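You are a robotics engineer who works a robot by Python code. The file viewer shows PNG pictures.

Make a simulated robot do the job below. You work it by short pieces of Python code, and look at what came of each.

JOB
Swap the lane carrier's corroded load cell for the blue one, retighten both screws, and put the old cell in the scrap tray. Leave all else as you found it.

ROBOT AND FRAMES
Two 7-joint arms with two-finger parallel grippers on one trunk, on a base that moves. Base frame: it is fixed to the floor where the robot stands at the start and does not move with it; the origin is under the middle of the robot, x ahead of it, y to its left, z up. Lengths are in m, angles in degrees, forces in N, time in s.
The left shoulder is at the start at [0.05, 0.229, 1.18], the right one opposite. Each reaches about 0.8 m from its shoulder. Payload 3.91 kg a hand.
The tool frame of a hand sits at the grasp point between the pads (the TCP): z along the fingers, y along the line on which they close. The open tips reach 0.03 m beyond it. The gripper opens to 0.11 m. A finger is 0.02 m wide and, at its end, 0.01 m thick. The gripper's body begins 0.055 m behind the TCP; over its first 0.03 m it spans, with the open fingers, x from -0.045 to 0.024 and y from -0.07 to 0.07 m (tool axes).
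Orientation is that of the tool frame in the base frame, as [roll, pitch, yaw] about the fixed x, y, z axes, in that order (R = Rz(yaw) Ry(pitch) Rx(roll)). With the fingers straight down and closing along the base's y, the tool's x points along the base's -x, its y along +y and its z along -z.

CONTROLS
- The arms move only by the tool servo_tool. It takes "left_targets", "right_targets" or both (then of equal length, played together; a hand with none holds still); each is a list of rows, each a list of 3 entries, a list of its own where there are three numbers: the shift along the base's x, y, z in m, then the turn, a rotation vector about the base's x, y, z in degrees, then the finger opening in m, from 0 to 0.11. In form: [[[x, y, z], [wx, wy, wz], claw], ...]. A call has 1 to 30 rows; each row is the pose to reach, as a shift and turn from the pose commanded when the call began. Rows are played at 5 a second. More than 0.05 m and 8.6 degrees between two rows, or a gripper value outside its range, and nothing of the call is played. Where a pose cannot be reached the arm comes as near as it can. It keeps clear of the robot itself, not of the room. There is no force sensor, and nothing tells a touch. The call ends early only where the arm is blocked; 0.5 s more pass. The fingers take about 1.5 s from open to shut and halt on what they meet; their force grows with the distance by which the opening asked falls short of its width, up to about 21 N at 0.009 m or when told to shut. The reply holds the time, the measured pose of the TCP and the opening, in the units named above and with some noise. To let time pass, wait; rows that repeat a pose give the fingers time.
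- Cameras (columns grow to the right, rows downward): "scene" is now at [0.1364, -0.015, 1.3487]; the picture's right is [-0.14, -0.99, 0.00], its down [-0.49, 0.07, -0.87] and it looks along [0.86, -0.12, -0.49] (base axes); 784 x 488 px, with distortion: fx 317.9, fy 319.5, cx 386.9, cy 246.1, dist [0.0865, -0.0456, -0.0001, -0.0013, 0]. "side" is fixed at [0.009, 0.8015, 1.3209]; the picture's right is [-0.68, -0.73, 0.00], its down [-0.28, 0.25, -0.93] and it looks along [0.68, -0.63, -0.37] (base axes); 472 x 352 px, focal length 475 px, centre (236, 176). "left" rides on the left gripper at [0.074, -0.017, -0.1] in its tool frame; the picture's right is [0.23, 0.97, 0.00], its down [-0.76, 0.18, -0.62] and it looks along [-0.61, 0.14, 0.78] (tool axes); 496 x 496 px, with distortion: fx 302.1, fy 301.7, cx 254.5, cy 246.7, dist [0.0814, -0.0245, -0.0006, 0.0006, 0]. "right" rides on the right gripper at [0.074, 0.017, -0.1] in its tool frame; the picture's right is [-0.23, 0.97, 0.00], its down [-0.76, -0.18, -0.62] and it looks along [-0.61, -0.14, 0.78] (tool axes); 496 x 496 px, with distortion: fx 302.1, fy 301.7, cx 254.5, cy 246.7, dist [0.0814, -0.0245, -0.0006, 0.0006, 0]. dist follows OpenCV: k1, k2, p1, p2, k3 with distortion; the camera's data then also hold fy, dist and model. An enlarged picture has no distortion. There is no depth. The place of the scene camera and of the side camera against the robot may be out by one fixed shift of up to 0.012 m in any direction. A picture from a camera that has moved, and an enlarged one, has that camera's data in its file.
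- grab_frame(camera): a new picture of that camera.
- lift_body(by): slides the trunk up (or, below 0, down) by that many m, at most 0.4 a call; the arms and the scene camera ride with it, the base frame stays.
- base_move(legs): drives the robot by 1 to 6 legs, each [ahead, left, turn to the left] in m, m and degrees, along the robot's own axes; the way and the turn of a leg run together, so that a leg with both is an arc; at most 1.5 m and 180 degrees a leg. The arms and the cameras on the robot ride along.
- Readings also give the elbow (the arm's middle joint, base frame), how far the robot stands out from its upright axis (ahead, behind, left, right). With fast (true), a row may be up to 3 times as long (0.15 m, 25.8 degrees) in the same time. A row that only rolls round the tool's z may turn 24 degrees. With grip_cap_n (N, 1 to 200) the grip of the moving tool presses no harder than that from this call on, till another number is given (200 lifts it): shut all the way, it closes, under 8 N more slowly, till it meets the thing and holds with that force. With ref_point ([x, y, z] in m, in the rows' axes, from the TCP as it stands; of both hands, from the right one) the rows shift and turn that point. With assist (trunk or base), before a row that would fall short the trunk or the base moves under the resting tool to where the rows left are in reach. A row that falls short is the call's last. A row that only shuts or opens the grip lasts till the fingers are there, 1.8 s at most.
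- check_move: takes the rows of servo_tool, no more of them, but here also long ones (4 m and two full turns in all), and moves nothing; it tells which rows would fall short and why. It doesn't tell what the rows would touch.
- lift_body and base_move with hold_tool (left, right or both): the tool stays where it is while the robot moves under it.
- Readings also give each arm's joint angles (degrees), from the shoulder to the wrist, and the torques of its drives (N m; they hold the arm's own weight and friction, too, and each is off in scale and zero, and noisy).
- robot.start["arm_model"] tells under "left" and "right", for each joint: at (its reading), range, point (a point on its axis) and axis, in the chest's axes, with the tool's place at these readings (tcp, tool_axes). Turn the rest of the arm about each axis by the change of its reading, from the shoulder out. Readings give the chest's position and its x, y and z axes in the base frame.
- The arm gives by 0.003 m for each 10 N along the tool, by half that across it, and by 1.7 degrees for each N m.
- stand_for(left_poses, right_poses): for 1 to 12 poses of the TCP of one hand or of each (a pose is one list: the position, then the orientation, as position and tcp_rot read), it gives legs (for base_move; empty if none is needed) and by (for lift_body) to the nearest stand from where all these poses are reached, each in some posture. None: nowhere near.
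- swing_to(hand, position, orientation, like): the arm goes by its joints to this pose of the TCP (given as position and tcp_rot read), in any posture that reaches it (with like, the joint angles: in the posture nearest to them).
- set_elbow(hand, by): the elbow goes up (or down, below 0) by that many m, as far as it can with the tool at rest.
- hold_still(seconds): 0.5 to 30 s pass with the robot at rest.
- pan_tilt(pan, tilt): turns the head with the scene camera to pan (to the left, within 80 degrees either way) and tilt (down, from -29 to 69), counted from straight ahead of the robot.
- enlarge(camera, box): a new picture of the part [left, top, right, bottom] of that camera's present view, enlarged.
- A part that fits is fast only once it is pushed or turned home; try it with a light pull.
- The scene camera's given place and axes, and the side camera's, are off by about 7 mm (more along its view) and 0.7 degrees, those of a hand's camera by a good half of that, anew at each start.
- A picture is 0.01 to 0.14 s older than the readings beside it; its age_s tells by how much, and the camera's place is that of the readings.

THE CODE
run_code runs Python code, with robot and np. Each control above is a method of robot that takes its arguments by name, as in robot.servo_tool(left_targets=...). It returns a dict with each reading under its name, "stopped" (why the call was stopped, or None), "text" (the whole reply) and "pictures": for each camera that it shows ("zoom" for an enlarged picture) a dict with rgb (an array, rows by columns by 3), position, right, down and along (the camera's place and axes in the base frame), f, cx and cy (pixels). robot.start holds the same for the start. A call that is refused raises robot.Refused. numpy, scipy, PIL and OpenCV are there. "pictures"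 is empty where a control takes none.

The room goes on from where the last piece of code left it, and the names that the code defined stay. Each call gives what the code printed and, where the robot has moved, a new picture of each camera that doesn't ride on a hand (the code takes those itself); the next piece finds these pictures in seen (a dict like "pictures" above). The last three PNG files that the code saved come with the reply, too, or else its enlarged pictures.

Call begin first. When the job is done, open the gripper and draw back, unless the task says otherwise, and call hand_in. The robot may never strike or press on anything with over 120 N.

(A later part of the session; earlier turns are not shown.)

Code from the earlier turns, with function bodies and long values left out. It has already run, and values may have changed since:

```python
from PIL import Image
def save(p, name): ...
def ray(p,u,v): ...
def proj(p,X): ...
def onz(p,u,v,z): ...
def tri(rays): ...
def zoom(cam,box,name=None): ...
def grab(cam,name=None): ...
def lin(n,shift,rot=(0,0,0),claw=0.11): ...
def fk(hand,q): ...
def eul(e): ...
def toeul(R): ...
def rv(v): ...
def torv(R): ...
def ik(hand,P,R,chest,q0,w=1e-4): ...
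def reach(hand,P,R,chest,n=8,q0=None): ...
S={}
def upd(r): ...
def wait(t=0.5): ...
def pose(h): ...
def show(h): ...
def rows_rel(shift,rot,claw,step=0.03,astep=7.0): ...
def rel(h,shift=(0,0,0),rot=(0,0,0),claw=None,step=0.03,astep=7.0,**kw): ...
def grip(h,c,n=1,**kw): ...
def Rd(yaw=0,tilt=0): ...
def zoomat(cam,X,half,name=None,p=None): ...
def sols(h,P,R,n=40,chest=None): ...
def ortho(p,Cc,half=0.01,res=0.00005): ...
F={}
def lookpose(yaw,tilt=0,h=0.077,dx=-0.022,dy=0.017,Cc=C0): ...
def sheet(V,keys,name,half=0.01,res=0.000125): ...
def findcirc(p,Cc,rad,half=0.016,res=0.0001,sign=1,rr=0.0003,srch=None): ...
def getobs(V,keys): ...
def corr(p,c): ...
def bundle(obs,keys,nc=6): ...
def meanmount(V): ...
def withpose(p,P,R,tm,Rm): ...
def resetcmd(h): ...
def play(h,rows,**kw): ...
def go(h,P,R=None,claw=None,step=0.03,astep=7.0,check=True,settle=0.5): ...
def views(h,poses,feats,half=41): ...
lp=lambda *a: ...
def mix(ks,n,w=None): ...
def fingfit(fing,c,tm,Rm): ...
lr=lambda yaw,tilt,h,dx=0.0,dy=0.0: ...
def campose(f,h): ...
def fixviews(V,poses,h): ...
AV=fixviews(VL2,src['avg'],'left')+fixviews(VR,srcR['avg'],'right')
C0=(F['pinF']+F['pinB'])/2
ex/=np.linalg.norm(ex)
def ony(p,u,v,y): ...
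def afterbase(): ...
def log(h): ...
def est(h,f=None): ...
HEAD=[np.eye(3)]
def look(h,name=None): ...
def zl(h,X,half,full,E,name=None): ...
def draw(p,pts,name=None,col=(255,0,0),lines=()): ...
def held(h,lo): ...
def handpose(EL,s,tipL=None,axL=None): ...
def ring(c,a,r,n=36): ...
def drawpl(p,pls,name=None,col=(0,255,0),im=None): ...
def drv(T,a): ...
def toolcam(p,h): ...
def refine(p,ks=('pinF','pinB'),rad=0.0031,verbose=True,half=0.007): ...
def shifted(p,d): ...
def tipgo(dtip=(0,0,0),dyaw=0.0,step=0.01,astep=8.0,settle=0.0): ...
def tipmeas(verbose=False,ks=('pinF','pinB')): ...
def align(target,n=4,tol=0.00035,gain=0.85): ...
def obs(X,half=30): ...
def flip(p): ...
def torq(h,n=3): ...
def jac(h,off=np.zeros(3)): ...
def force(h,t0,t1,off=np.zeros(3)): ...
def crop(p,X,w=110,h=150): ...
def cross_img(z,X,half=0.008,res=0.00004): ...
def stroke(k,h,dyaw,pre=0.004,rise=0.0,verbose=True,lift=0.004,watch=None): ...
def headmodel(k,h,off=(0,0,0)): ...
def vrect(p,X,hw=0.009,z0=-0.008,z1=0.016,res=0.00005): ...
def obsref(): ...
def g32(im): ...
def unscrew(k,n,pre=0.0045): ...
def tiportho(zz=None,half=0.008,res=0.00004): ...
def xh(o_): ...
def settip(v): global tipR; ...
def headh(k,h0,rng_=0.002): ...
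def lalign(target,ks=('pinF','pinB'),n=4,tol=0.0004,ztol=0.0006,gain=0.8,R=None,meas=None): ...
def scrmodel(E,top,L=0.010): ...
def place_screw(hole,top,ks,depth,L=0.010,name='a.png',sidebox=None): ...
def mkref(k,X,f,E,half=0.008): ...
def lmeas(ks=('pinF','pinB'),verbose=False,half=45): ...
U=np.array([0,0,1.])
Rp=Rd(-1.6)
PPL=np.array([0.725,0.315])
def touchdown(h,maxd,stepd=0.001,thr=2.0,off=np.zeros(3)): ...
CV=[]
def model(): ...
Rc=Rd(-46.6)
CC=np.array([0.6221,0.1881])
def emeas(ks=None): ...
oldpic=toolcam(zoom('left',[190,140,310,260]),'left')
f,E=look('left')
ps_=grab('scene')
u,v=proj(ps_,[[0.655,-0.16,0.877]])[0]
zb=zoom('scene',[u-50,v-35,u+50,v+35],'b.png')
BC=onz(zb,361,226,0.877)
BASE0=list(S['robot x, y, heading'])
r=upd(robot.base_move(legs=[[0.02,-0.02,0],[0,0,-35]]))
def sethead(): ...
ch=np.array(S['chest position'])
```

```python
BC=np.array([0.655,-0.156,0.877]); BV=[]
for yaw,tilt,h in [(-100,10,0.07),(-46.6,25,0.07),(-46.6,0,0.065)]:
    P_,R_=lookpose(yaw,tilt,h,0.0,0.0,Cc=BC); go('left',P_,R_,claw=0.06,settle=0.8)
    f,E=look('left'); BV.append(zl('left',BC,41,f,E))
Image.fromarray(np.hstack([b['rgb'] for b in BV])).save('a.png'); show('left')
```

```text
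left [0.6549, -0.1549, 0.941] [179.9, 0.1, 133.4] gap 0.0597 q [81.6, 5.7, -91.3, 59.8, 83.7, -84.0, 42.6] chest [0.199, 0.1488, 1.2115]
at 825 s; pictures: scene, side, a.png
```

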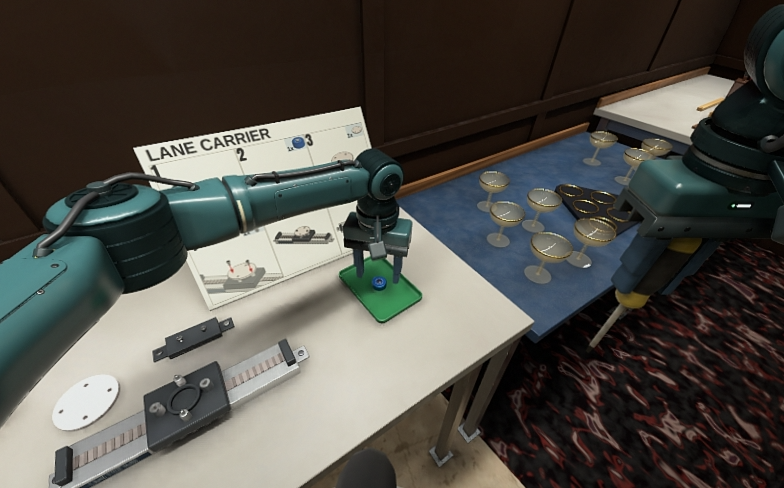

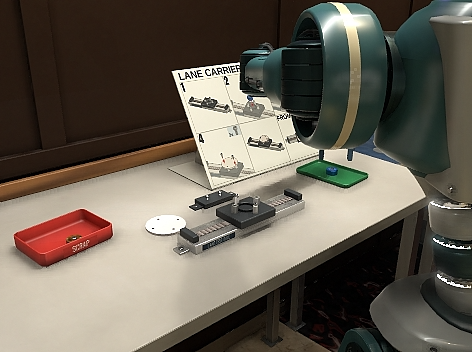

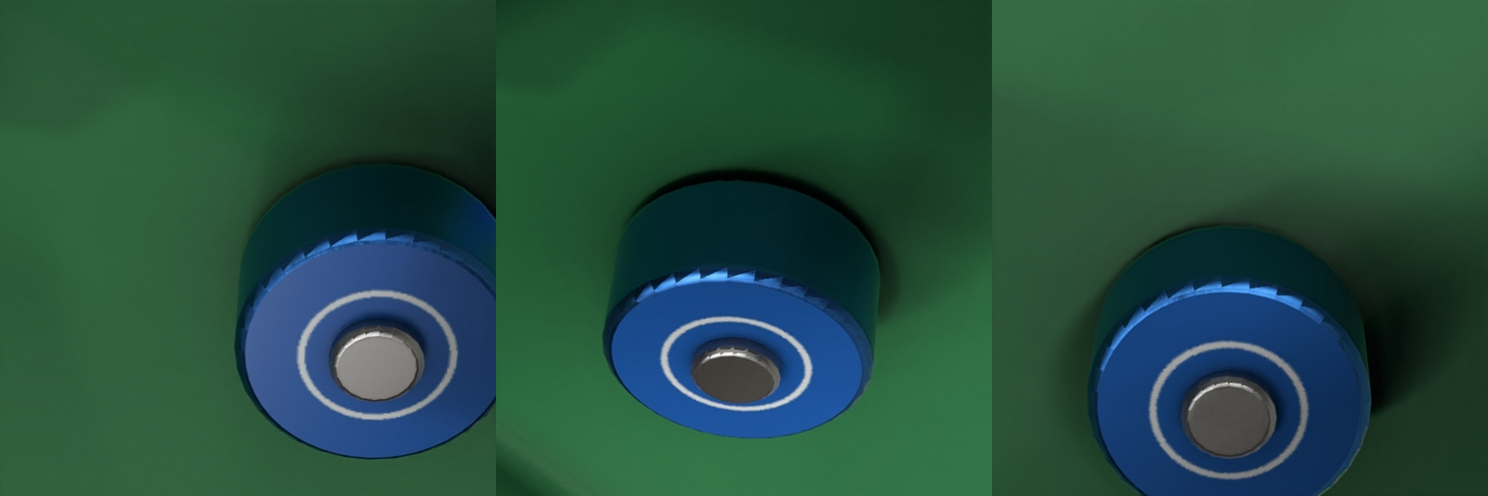

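```python
Bb,e=tri([ray(BV[0],377,367),ray(BV[1],735-496,380),ray(BV[2],1228-992,421)]); print(Bb,np.array(e)*1000)
Bt,e=tri([ray(BV[0],377.5,354.5),ray(BV[1],735.5-496,363.5),ray(BV[2],1228-992,409.5)]); print(Bt,np.array(e)*1000)
def cellmodel(b): return [ring(b,U,0.0045),ring(b-U*0.002,U,0.015,60),ring(b-U*0.014,U,0.015,60)]
ims=[drawpl(b,cellmodel(Bb)) for b in BV]
tg=Bb+[0,0,0.9348-0.9127]
E,f=emeas(); rel('left',tg+[0,0,0.015]-E[0],torv(Rc@E[1].T),step=0.008,claw=0.045); wait(0.5)
E,f=emeas(); rel('left',tg+[0,0,0.001]-E[0],step=0.005); wait(0.5)
E,f=lalign(tg,gain=0.6,n=4,meas=emeas,tol=0.0006)
Image.fromarray(np.hstack(ims)).save('a.png')
drawpl(zl('left',Bb,60,f,E),cellmodel(Bb),'b.png');
```

```text
[ 0.6694 -0.1672  0.88  ] [0.1755 0.4201 0.275 ]
[ 0.6694 -0.1673  0.8777] [0.155  0.3305 0.1831]
  err [-0.28  0.42 -1.47] [0. 0. 0.]
  err [ 0.73 -0.52 -1.39] [0. 0. 0.]
  err [ 0.14 -0.41 -0.26] [0. 0. 0.]
at 831 s; pictures: scene, side, a.png, b.png
```

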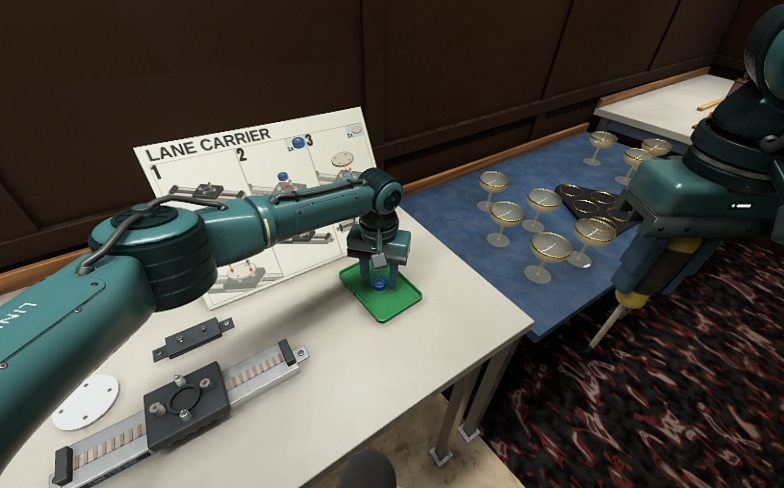

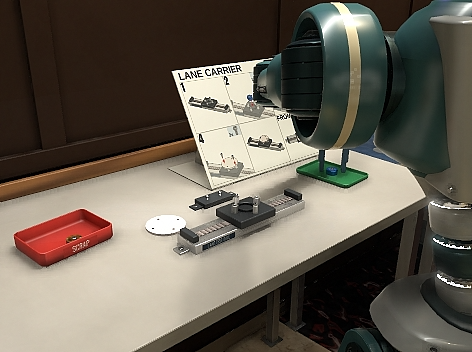

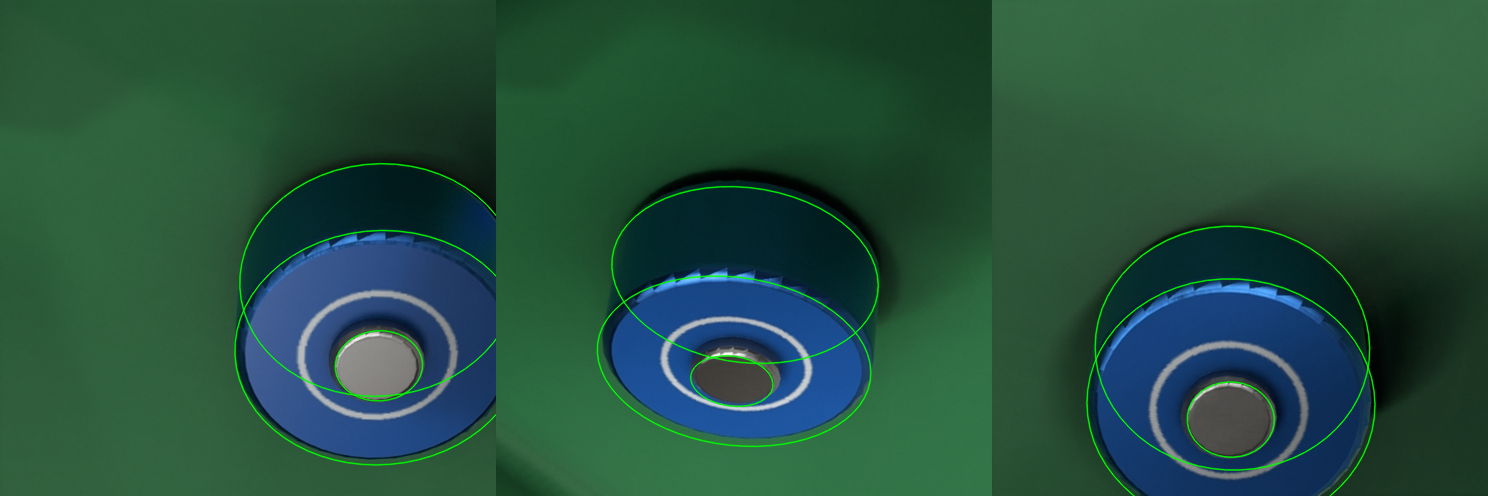

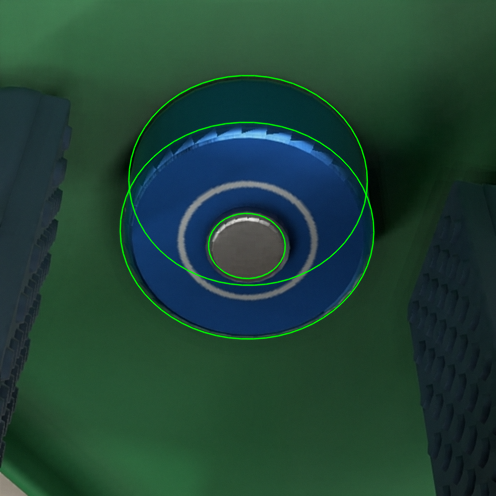

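```python
grip('left',0.034); grip('left',0.0,grip_cap_n=200); wait(1.0); show('left')
E,f=emeas(); Eblue=E; print((E[0]-Bb)*1000)
rel('left',(0,0,0.006),step=0.002); wait(1.0); held('left',0.027)
newpic=toolcam(zoom('left',[190,140,310,260]),'left')
rel('left',(0,0,0.03),step=0.006); held('left',0.027)
go('left',[0.63,0.0,0.98],Rc,step=0.012); held('left',0.027)
Image.fromarray(np.hstack([oldpic['rgb'],newpic['rgb'],zoom('left',[190,140,310,260])['rgb']])).save('a.png')
```

```text
left [0.6699, -0.1656, 0.9024] [179.9, 0.1, 133.4] gap 0.029 q [77.8, 0.9, -91.7, 48.1, 81.9, -80.4, 36.2] chest [0.199, 0.1488, 1.2115]
[-0.2514  0.2106 22.3654]
at 841 s; pictures: scene, side, a.png
```

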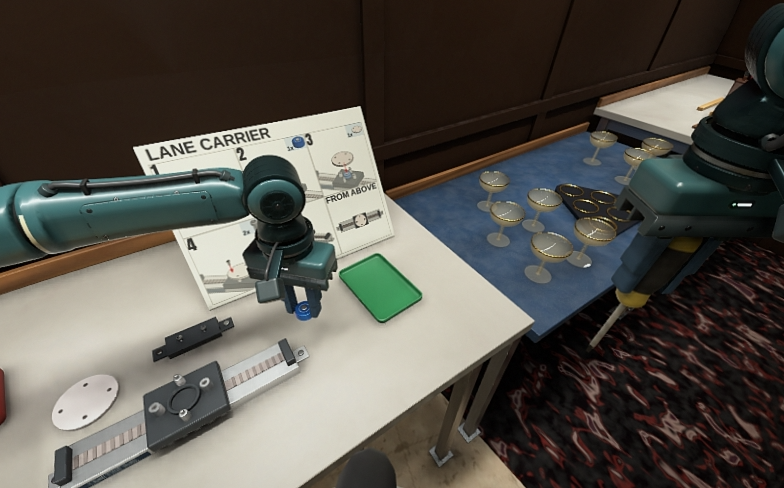

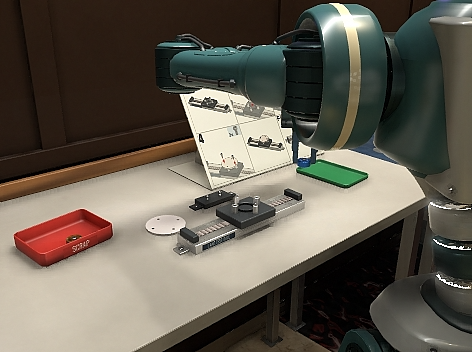

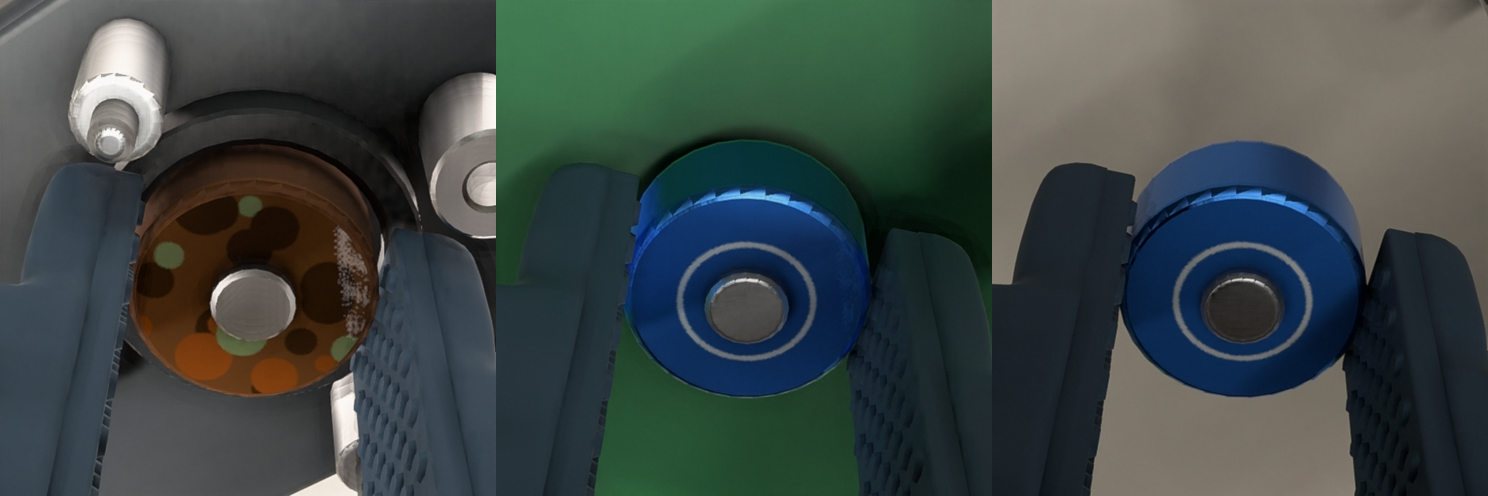

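```python
go('left',[0.62,0.0,1.0],Rc,step=0.012)
r=upd(robot.base_move(legs=[[0,0,34.7],[-0.02,0.02,0]])); afterbase(); sethead(); held('right',0.027); held('left',0.027)
print(S['robot x, y, heading'],S['chest position'],S['chest axes'])
go('left',np.r_[CC,0.99],Rc,step=0.012,astep=3)
go('left',np.r_[CC,0.965],Rc,step=0.008); held('left',0.027)
f,E=look('left'); print(E[0],torv(E[1]@Rc.T))
def model2():
    c=np.r_[CC,0]
    return [ring(c+U*0.9037,U,0.0205,60),ring(F['postL'],U,0.0027),ring(F['postL'],U,0.0065),ring(F['ptF'],U,0.0013),ring(np.r_[F['ptF'][:2],0.9137],U,0.005)]
z=zl('left',np.r_[CC,0.912],75,f,E); drawpl(z,model2(),'a.png');
```

```text
[0.1787, 0.1676, -0.1] [0.1788, 0.1694, 1.2095] [[1.0, 0.0007, -0.0001], [-0.0007, 1.0, 0.0], [0.0001, 0.0, 1.0]]
[0.6222 0.188  0.9636] [0.095  0.0085 0.1003]
at 851 s; pictures: scene, side, a.png
```

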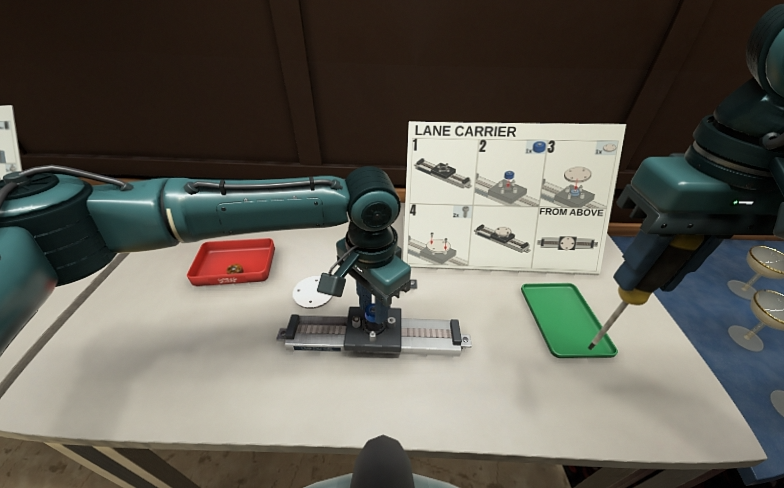

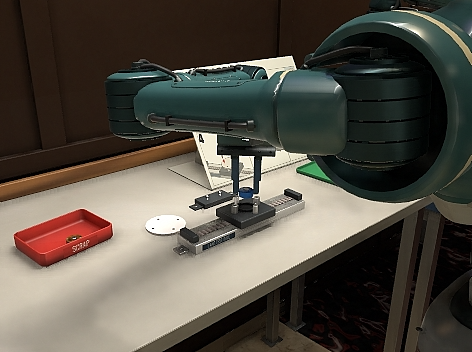

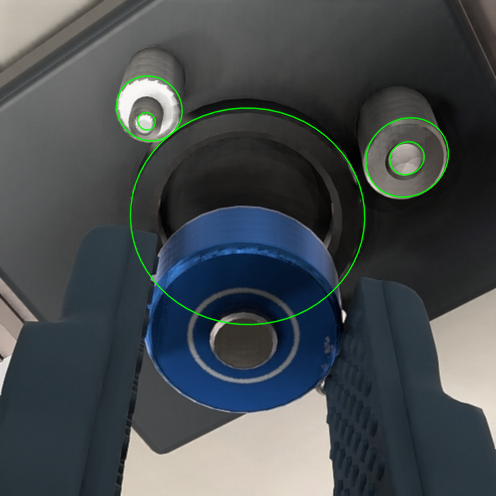

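```python
rel('left',np.r_[CC,0.944]-E[0],step=0.005); wait(0.5)
E,f=lalign(np.r_[CC,0.9425],gain=0.6,n=6,meas=emeas,tol=0.0004,ztol=0.001)
z=zl('left',np.r_[CC,0.912],75,f,E); i1=drawpl(z,model2())
touchdown('left',0.011,thr=2.5)
f,E=look('left'); z=zl('left',np.r_[CC,0.912],75,f,E); i2=drawpl(z,model2())
Image.fromarray(np.hstack([i1,i2,zoom('left',[190,140,310,260])['rgb']])).save('a.png'); zoom('side',[215,175,275,220],'b.png');
```

```text
err [ 0.7   0.68 -2.57] [0. 0. 0.]
  err [-0.48  0.26 -1.12] [0. 0. 0.]
  err [ 0.2   0.45 -0.31] [0. 0. 0.]
  err [-0.56 -0.47  0.05] [0. 0. 0.]
  err [0.55 0.15 0.32] [0. 0. 0.]
  err [-0.58 -0.01  0.1 ] [0. 0. 0.]
  err [-0.52 -0.01  0.06] [0. 0. 0.]
   1.0 [0.6223 0.1884 0.9421] [0.1 0.1 0.2]
   2.0 [0.6219 0.1884 0.9399] [-0.1  0.1  0.1]
   3.0 [0.6222 0.1883 0.9396] [ 0.6 -0.9 -0.1]
   4.0 [0.622  0.1885 0.9384] [ 0.5 -1.  -0.2]
   5.0 [0.6214 0.1885 0.9382] [-0.2  0.4  0.1]
   6.0 [0.621  0.1888 0.9369] [ 0.1 -0.4  0.1]
   7.0 [0.6212 0.1889 0.9358] [ 0.1 -0.2 -0.3]
   8.0 [0.6211 0.1887 0.9357] [ 0.1 -0.5 -2.8]
at 871 s; pictures: scene, side, a.png, b.png
```

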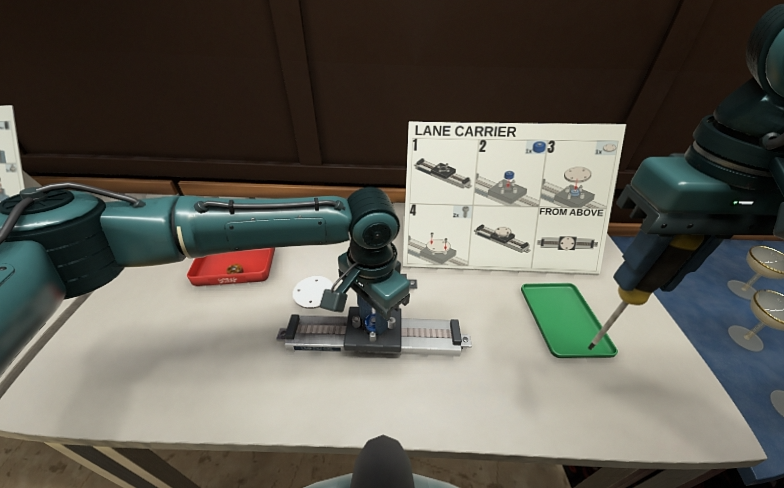

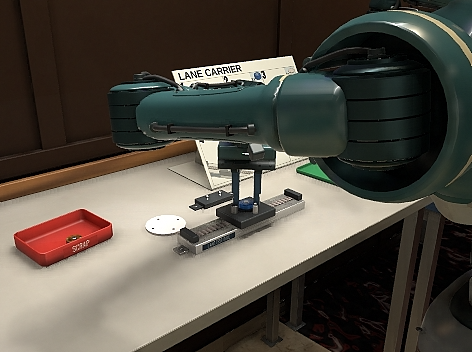

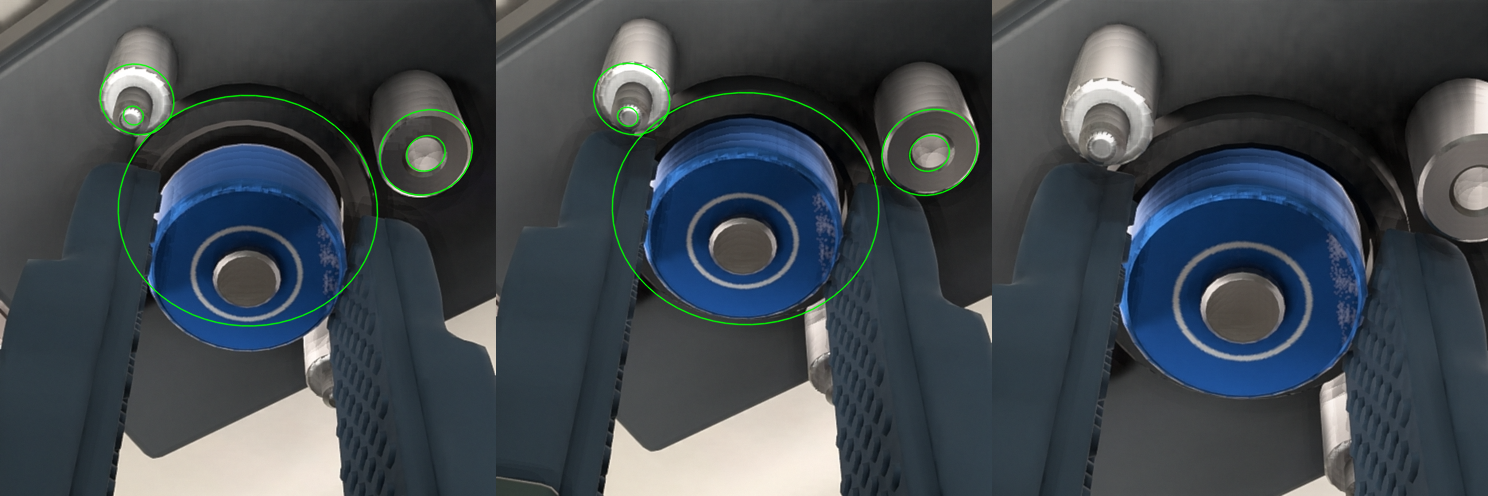

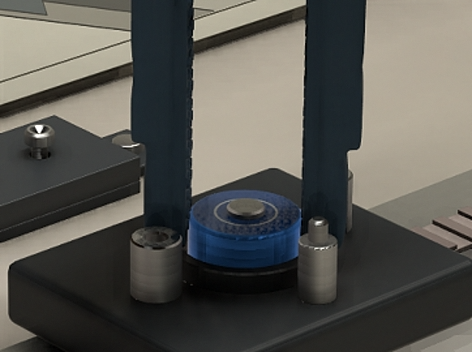

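```python
rel('left',(0,0,-0.0015),step=0.001); wait(0.7); print(est('left')[0])
rel('left',(0,0,0.002),step=0.001); grip('left',0.04); wait(0.5)
rel('left',(0,0,0.035),step=0.006); wait(0.5)
CV2=[]
for yaw,tilt,h in [(-90,20,0.06),(0,0,0.06)]:
    P_,R_=lookpose(yaw,tilt,h,0.0,0.0,Cc=C0-[0,0,0.008]); go('left',P_,R_,claw=0.09)
    f,E=look('left'); CV2.append(zl('left',C0-[0,0,0.01],75,f,E))
Image.fromarray(np.vstack([np.hstack([c['rgb'] for c in CV2]),np.hstack([CV[2][0]['rgb'],CV[0][0]['rgb']])])).save('a.png')
```

```text
[0.6215 0.1887 0.9353]
at 883 s; pictures: scene, side, a.png
```

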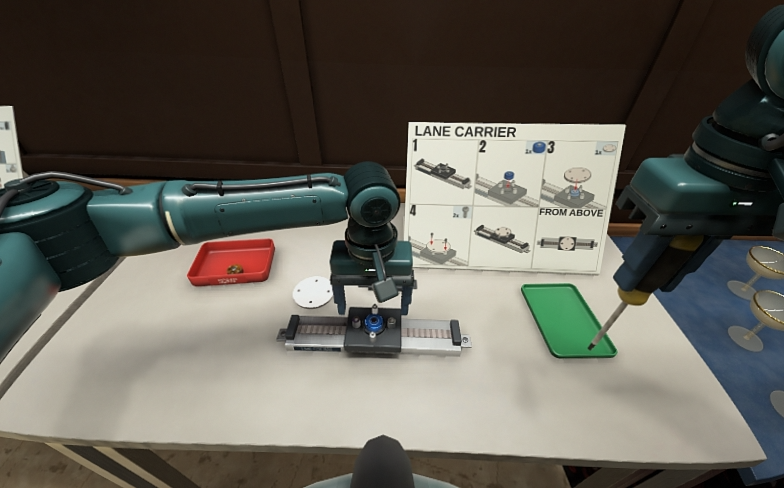

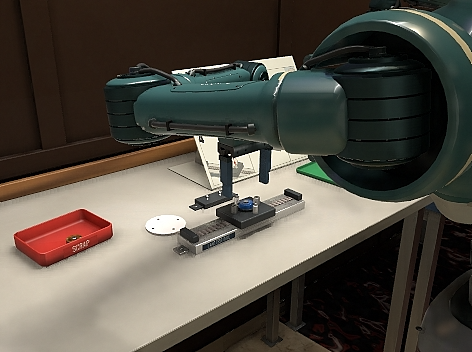

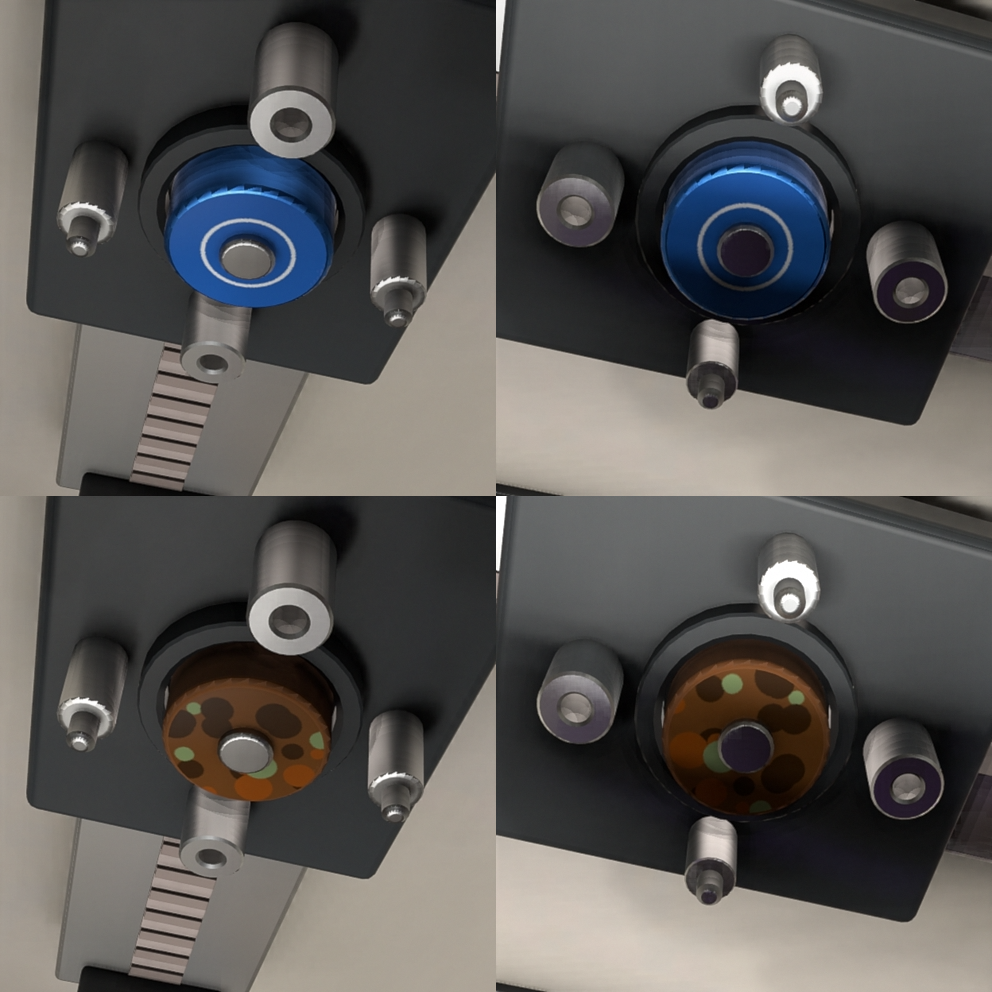

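```python
go('left',np.r_[PPL,0.975],Rp,claw=0.10)
go('left',np.r_[PPL,0.915],Rp,step=0.015,settle=0.8)
def plateholes(f,E,c,exx,srch=0.004):
    out={}; eyy=np.cross(U,exx)
    for k,o_,rad in [('F',-0.028*exx,0.0031),('B',0.028*exx,0.0031),('L',0.03*eyy,0.0029),('R',-0.03*eyy,0.0029)]:
        X,r_,s=findcirc(zl('left',c+o_,41,f,E),c+o_,rad,half=0.009,rr=0.0002,srch=srch); out[k]=X; print('  ',k,X,round(r_,4),round(s,3))
    return out
f,E=look('left'); ph=plateholes(f,E,np.r_[PPL,0.8655],ex)
print(np.linalg.norm(ph['B']-ph['F']),np.linalg.norm(ph['L']-ph['R']))
pc0=(ph['F']+ph['B'])/2; d_=ph['B']-ph['F']; pyaw=np.degrees(np.arctan2(d_[1],d_[0])); print(pc0,pyaw)
drawpl(zl('left',pc0,100,f,E),[ring(pc0,U,0.0405,90)]+[ring(v,U,0.003) for v in ph.values()],'a.png');
```

```text
F [0.698  0.3158 0.8655] 0.003 0.04
   B [0.7539 0.3143 0.8655] 0.003 0.037
   L [0.7267 0.3449 0.8655] 0.0029 0.04
   R [0.7251 0.2851 0.8655] 0.0029 0.04
0.055881285134437415 0.05985066112420414
[0.7259 0.315  0.8655] -1.5006518994379234
at 888 s; pictures: scene, side, a.png
```

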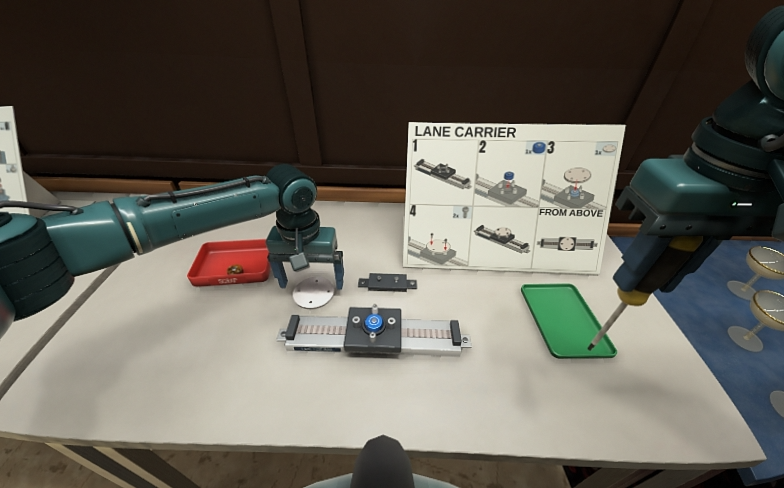

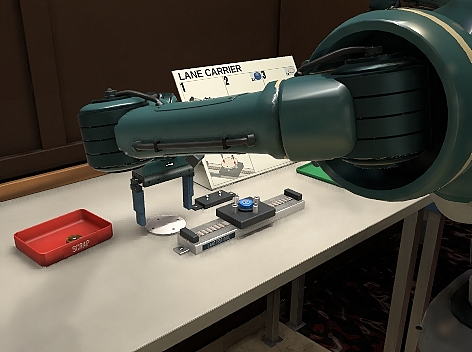

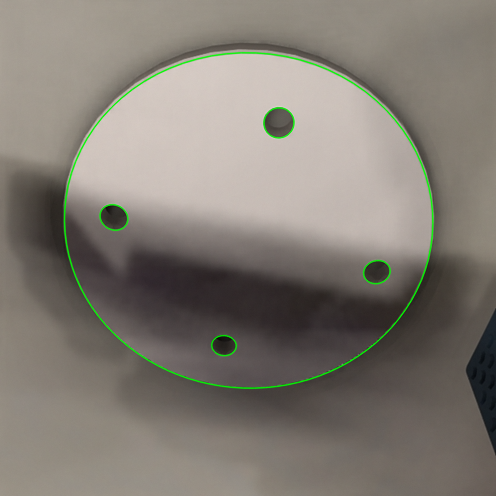

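```python
Rp2=Rd(pyaw); pc0[0]+=0.0002
rel('left',np.r_[pc0[:2],0.895]-E[0],torv(Rp2@E[1].T),step=0.006,claw=0.094); wait(0.5)
E,f=lalign(np.r_[pc0[:2],0.893],gain=0.6,n=3,meas=emeas,tol=0.0006,ztol=0.001)
touchdown('left',0.006,stepd=0.0007,thr=1.3)
rel('left',(0,0,0.0009)); wait(0.5); print(est('left')[0])
grip('left',0.086); grip('left',0.0); wait(1.0); show('left')
i1=np.array(zoom('left',[140,110,360,330])['rgb']); print(est('left')[0])
rel('left',(0,0,0.005),step=0.0015); wait(2.0); show('left'); held('left',0.078)
i2=np.array(zoom('left',[140,110,360,330])['rgb'])
Image.fromarray(np.hstack([i1,i2])).save('a.png'); zoom('side',[130,190,210,250],'b.png');
```

```text
err [-0.13  0.03 -2.33] [0. 0. 0.]
  err [ 0.23  0.89 -0.88] [0. 0. 0.]
  err [ 0.3   0.03 -0.26] [0. 0. 0.]
   0.7 [0.7262 0.3151 0.892 ] [ 0.3 -0.  -0.1]
   1.4 [0.7262 0.3152 0.8918] [-0.1  0.1  0. ]
   2.1 [0.726  0.315  0.8908] [-0.1  0.1 -0. ]
   2.8 [0.7264 0.3141 0.8901] [-0.2  0.8 -0.3]
   3.5 [0.7264 0.3141 0.89  ] [ 0.3  0.1 -0.4]
   4.2 [0.7263 0.3139 0.8897] [-0.1  0.  -2.2]
[0.7263 0.314  0.8898]
left [0.7263, 0.3135, 0.8901] [-180.0, -0.3, 178.4] gap 0.0808 q [75.0, 25.1, -89.7, 70.1, 79.4, -80.0, 44.3] chest [0.1787, 0.1694, 1.2114]
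[0.7263 0.314  0.8899]
left [0.7269, 0.315, 0.8939] [-180.0, -0.3, 178.4] gap 0.0808 q [76.4, 25.3, -91.2, 70.5, 80.8, -79.5, 44.6] chest [0.1788, 0.1694, 1.2111]
at 908 s; pictures: scene, side, a.png, b.png
```

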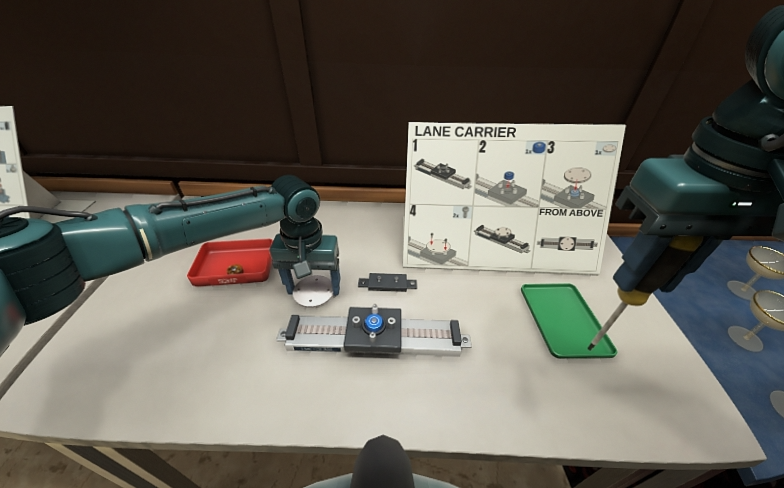

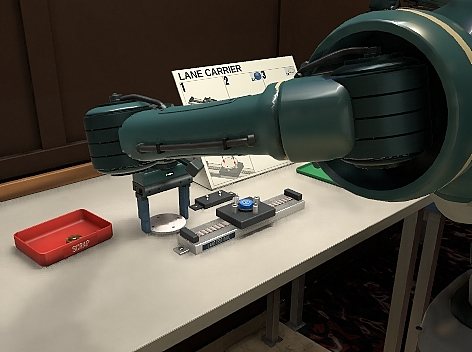

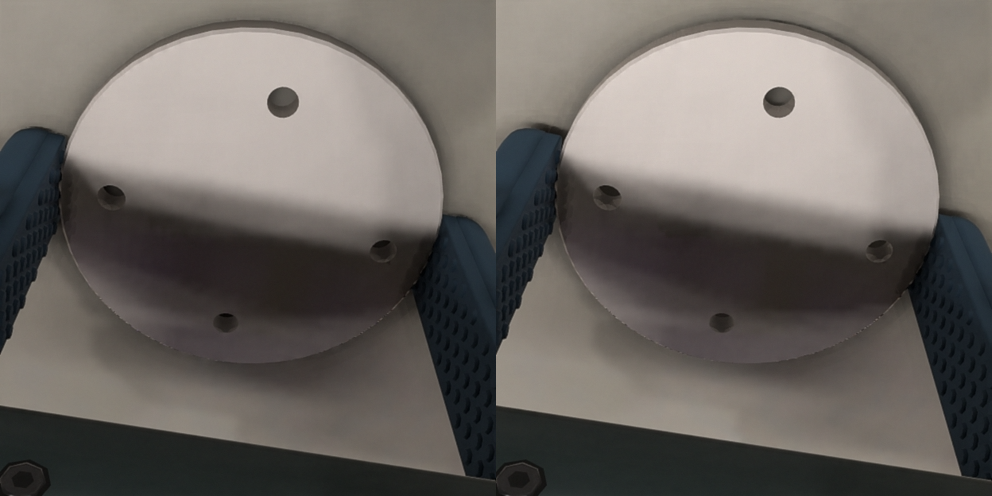

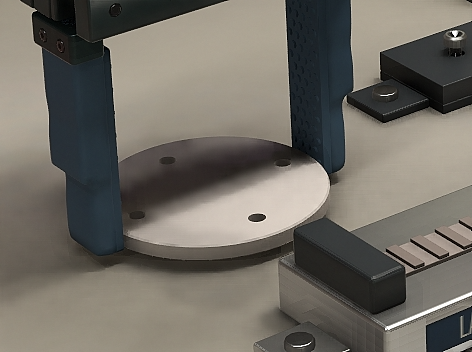

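```python
go('left',np.r_[PPL,0.965],Rp2,step=0.008); held('left',0.078)
go('left',np.r_[C0[:2],0.965],Rp2,step=0.008,settle=0.8); held('left',0.078)
f,E=look('left')
c_=E[0]+E[1]@np.array([0,0,0.0249])
ph=plateholes(f,E,c_,ex)
phT={k:E[1].T@(v-E[0]) for k,v in ph.items()}; print(phT)
pcT=(phT['F']+phT['B'])/2; d_=E[1]@(phT['B']-phT['F']); yawp=np.degrees(np.arctan2(d_[1],d_[0])); print(pcT,yawp,np.linalg.norm(d_))
Rp3=rv([0,0,-1.6-yawp])@E[1]; Rp3=Rd(toeul(Rp3)[2]-180 if toeul(Rp3)[2]>0 else toeul(Rp3)[2]+180); print(toeul(Rp3),toeul(E[1]))
tgtP=lambda hgt: C0+[0,0,hgt]-Rp3@pcT
rel('left',tgtP(0.010)-E[0],torv(Rp3@E[1].T),step=0.004); wait(0.5)
E,f=lalign(tgtP(0.0075),gain=0.6,n=6,meas=emeas,tol=0.0004,ztol=0.001); print(torv(E[1]@Rp3.T))
z=zl('left',C0,110,f,E); drawpl(z,[ring(F['ptF'],U,0.0013),ring(F['ptB'],U,0.0013),ring(F['postL'],U,0.0027),ring(F['postR'],U,0.0027)],'a.png'); zoom('side',[205,175,285,235],'b.png');
```

```text
F [0.5933 0.1876 0.9398] 0.003 0.04
   B [0.6487 0.1862 0.9398] 0.003 0.006
   L [0.6188 0.2159 0.9398] 0.0029 0.01
   R [0.6174 0.1576 0.9398] 0.0027 0.015
{'F': array([ 0.0284, -0.0001,  0.025 ]), 'B': array([-0.027 , -0.0001,  0.0248]), 'L': array([0.0037, 0.0289, 0.0249]), 'R': array([ 0.0036, -0.0294,  0.0249])}
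[ 0.0007 -0.0001  0.0249] -1.5217654224100732 0.05543961922076769
[180.       0.     178.3976] [-179.9468   -0.2749  178.4759]
  err [-1.18 -0.68 -2.32] [0. 0. 0.]
  err [-0.12  0.1  -0.9 ] [0. 0. 0.]
[-0.0025 -0.2084  0.0317]
at 919 s; pictures: scene, side, a.png, b.png
```

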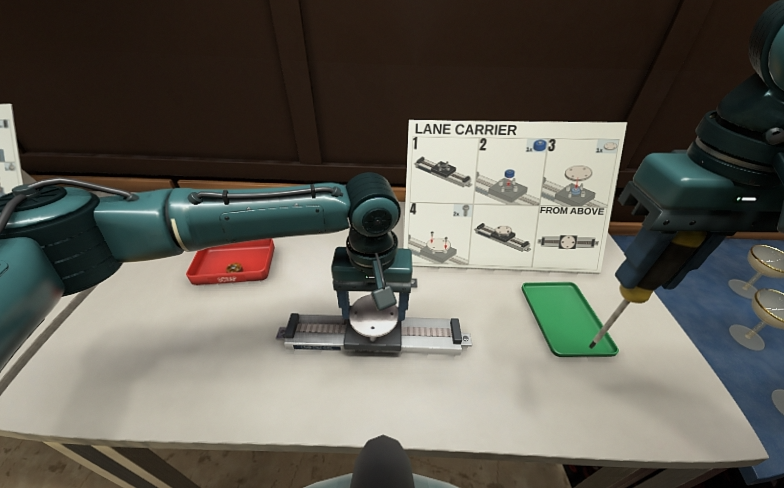

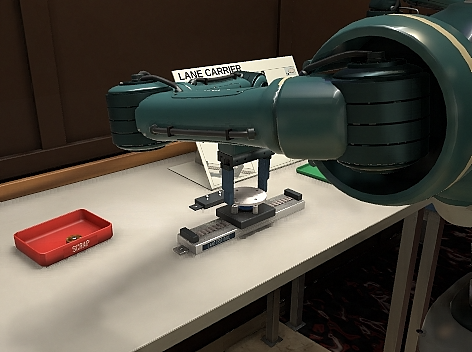

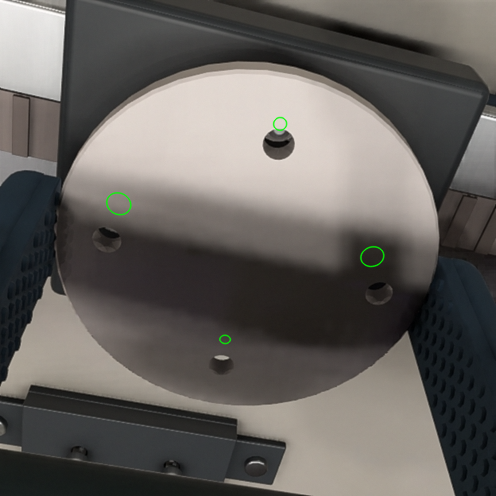

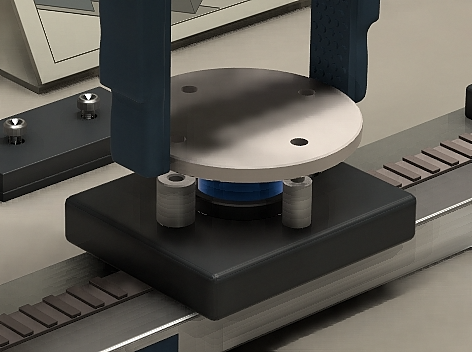

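```python
pcT=np.array([0.0004,-0.0001,0.0249])
touchdown('left',0.012,thr=3.0)
f,E=look('left'); print(E[0]+E[1]@pcT-C0)
zoom('left',[140,110,360,330],'a.png'); zoom('side',[205,175,285,235],'b.png');
```

```text
1.0 [0.6228 0.1878 0.9524] [-0.2 -0.2  0. ]
   2.0 [0.6226 0.1876 0.951 ] [-0.1 -0.2  0.1]
   3.0 [0.6226 0.1877 0.9508] [-0.2  0.1  0.1]
   4.0 [0.6228 0.1879 0.9494] [-0.1 -0.1  0.1]
   5.0 [0.6228 0.1878 0.9479] [-0.1 -0.5  0.2]
   6.0 [0.623  0.188  0.9469] [-0.3 -0.1  0.3]
   7.0 [0.6231 0.188  0.9468] [-0.1  0.  -0.1]
   8.0 [0.6231 0.1879 0.9459] [-0.2 -0.3 -0.1]
   9.0 [0.6235 0.1883 0.9448] [-0.5 -0.3 -2.4]
   10.0 [0.6223 0.1879 0.9444] [-0.2 -0.7 -5. ]
[-0.0002 -0.0001 -0.0002]
at 936 s; pictures: scene, side, a.png, b.png
```

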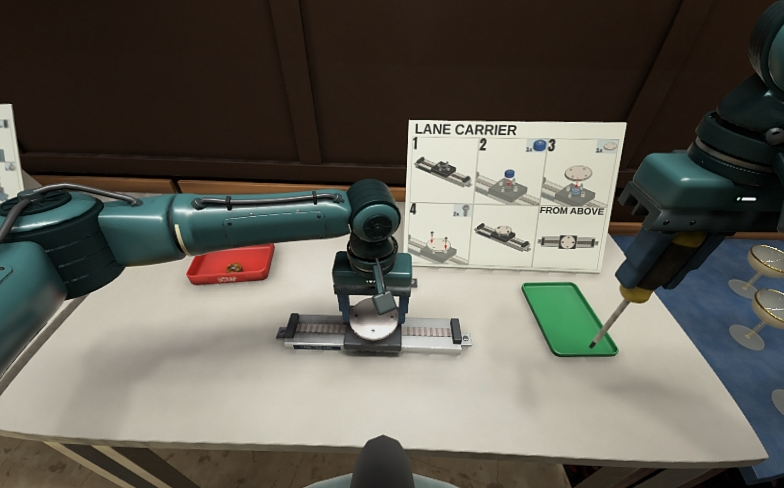

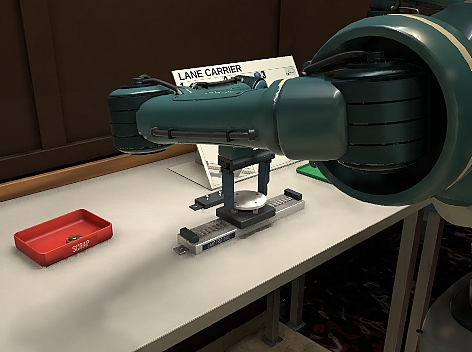

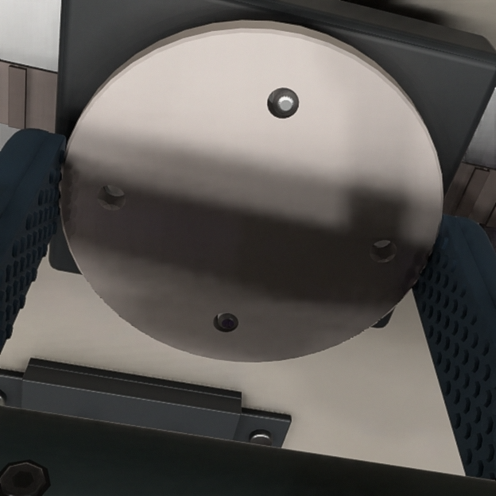

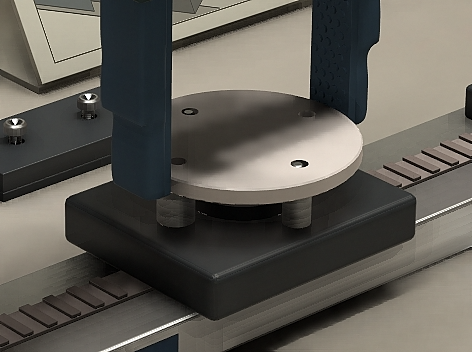

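```python
def pinoff(k='F',show_=False):
    f,E=look('left'); z=zl('left',F['pin'+k],25,f,E)
    H,r_,s=findcirc(z,F['pin'+k],0.0031,half=0.006,res=0.00005,rr=0.0001,srch=0.002)
    P,r2,s2=findcirc(z,F['pin'+k]-[0,0,0.0006],0.0012,half=0.006,res=0.00005,rr=0.0001,srch=0.002,sign=-1)
    print('  plate minus pin',((H-P)*1000).round(2)[:2],round(s,3),round(s2,3),round(r2,4))
    return (H-P)*[1,1,0],ortho(z,H,0.005,0.00003)
rel('left',(0,0,0.0017)); wait(0.5)
ims=[]
for i in range(6):
    d,im=pinoff(); ims.append(im)
    if np.linalg.norm(d)<0.0002: break
    rel('left',-d*0.9); wait(0.5)
print(est('left')[0]+E[1]@pcT-C0)
Image.fromarray(np.hstack(ims)).save('a.png')
```

```text
plate minus pin [-0.21 -0.57] 0.04 0.036 0.0013
  plate minus pin [-0.2  -0.59] 0.04 0.035 0.0013
  plate minus pin [-0.16  0.42] 0.04 0.035 0.0013
  plate minus pin [-0.16  0.43] 0.04 0.035 0.0013
  plate minus pin [ 0.37 -0.08] 0.04 0.035 0.0013
  plate minus pin [ 0.37 -0.05] 0.039 0.035 0.0013
[0.0005 0.0004 0.0002]
at 942 s; pictures: scene, side, a.png
```

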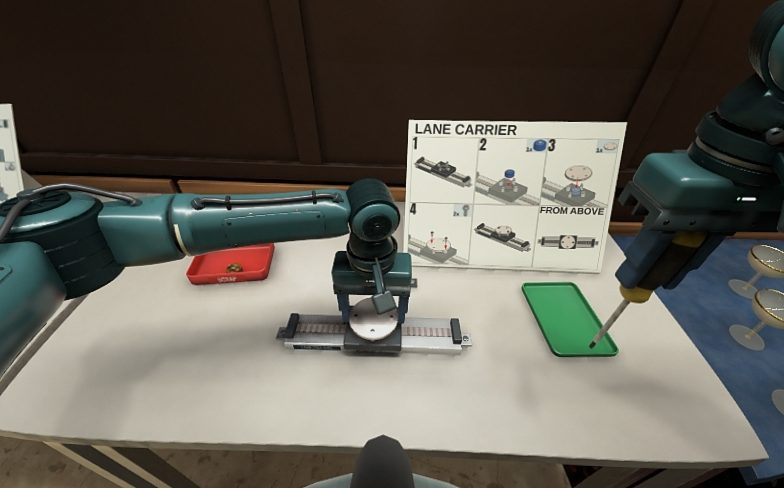

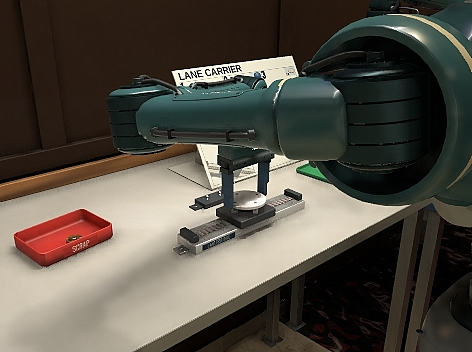

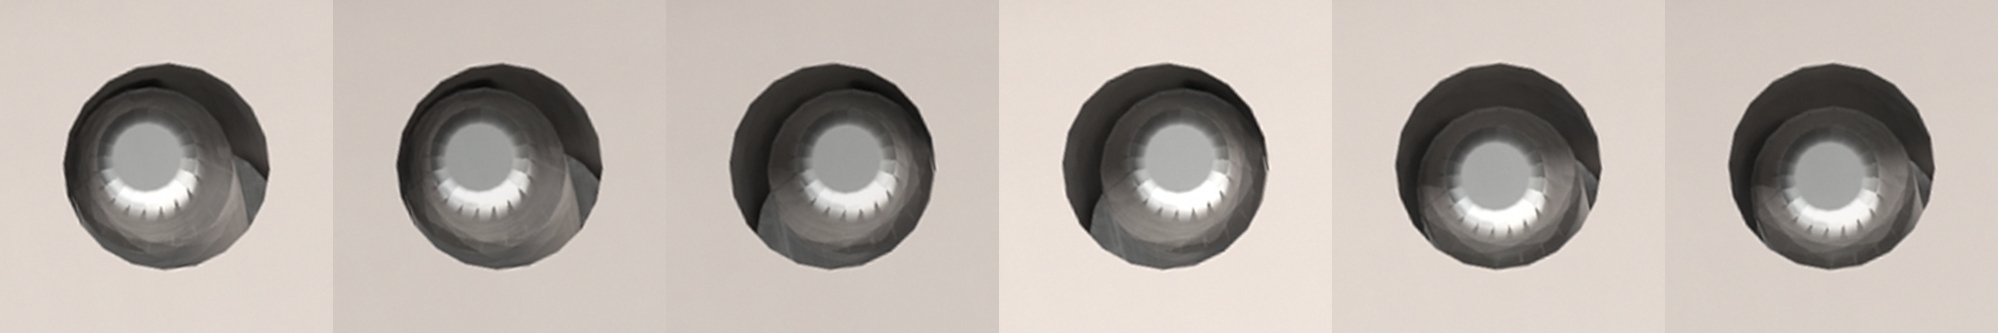

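```python
for v in (AV[0],AV[7],AV[15]):
    z=v['z']['pinF']; H,r_,s=findcirc(z,F['pinF'],0.0031,half=0.006,res=0.00005,rr=0.0001,srch=0.002)
    P,r2,s2=findcirc(z,F['pinF']-[0,0,0.0006],0.0012,half=0.006,res=0.00005,rr=0.0001,srch=0.002,sign=-1); print('orig',((H-P)*1000).round(2),round(s2,3))
for i in range(10):
    d,im=pinoff()
    if np.linalg.norm(d)<0.00022: break
    rel('left',-d*0.45); wait(0.5)
print(est('left')[0]+E[1]@pcT-C0); Image.fromarray(im).save('a.png')
```

```text
orig [0.07 0.07 0.6 ] 0.037
orig [ 0.16 -0.05  0.6 ] 0.038
orig [ 0.06 -0.03  0.6 ] 0.039
  plate minus pin [ 0.37 -0.04] 0.039 0.035 0.0013
  plate minus pin [ 0.37 -0.06] 0.039 0.035 0.0013
  plate minus pin [ 0.38 -0.05] 0.04 0.035 0.0013
  plate minus pin [-0.56 -0.06] 0.04 0.035 0.0013
  plate minus pin [-0.55 -0.05] 0.04 0.036 0.0013
  plate minus pin [-0.55 -0.04] 0.04 0.036 0.0013
  plate minus pin [-0.54 -0.04] 0.04 0.036 0.0013
  plate minus pin [ 0.48 -0.05] 0.04 0.035 0.0013
  plate minus pin [-0.1  -0.19] 0.04 0.035 0.0013
[0.0004 0.0005 0.0006]
at 949 s; pictures: scene, side, a.png
```

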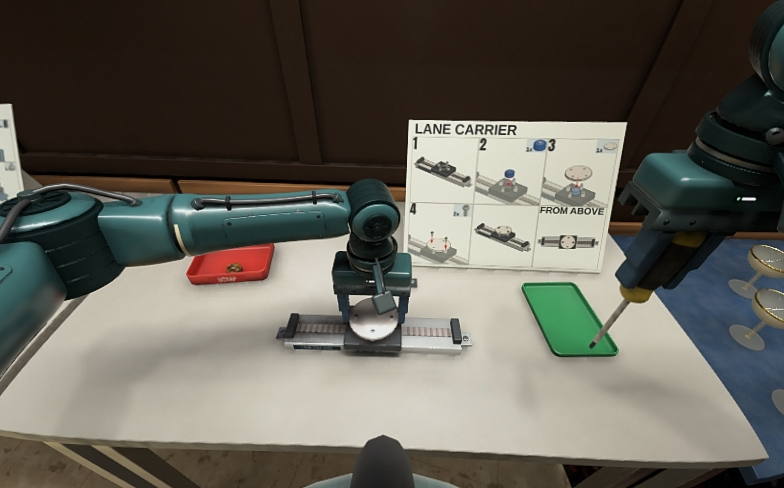

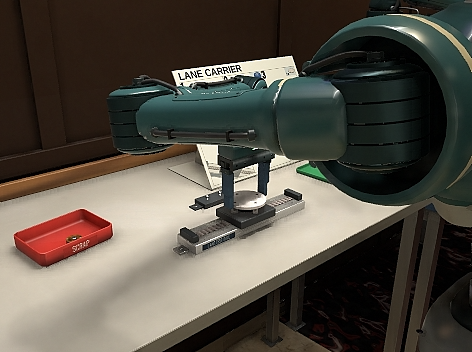

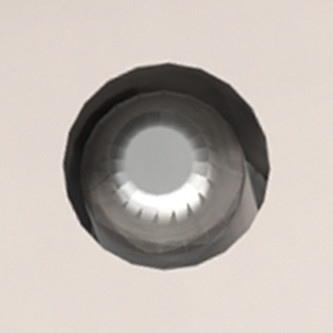

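```python
grip('left',0.086); grip('left',0.10); wait(0.5); pinoff()
rel('left',(0,0,0.03),step=0.008)
go('left',C0+[0.05,0.014,0.065],Rd(0,-10),settle=0.8)
f,E=look('left'); ims=[]
for k in ('pinF','pinB','plL','plR'):
    z=zl('left',F[k],20,f,E); X,r_,s=findcirc(z,F[k],0.003,half=0.007,rr=0.0002,srch=0.002); print(k,((X-F[k])*1000).round(2),round(s,3), 'view',((z['position']-F[k])*1000).round()); ims.append(xh(ortho(z,X,0.005,0.00003)))
Image.fromarray(np.hstack(ims)).save('a.png'); zoom('side',[205,175,285,235],'b.png');
```

```text
plate minus pin [-0.11 -0.22] 0.04 0.035 0.0013
pinF [0.05 0.07 0.  ] 0.039 view [ 20.  -4. 178.]
pinB [0.15 0.26 0.  ] 0.04 view [-36.  -2. 178.]
plL [0.02 0.18 0.  ] 0.04 view [ -9. -33. 178.]
plR [0.19 0.16 0.  ] 0.04 view [ -7.  27. 178.]
at 953 s; pictures: scene, side, a.png, b.png
```

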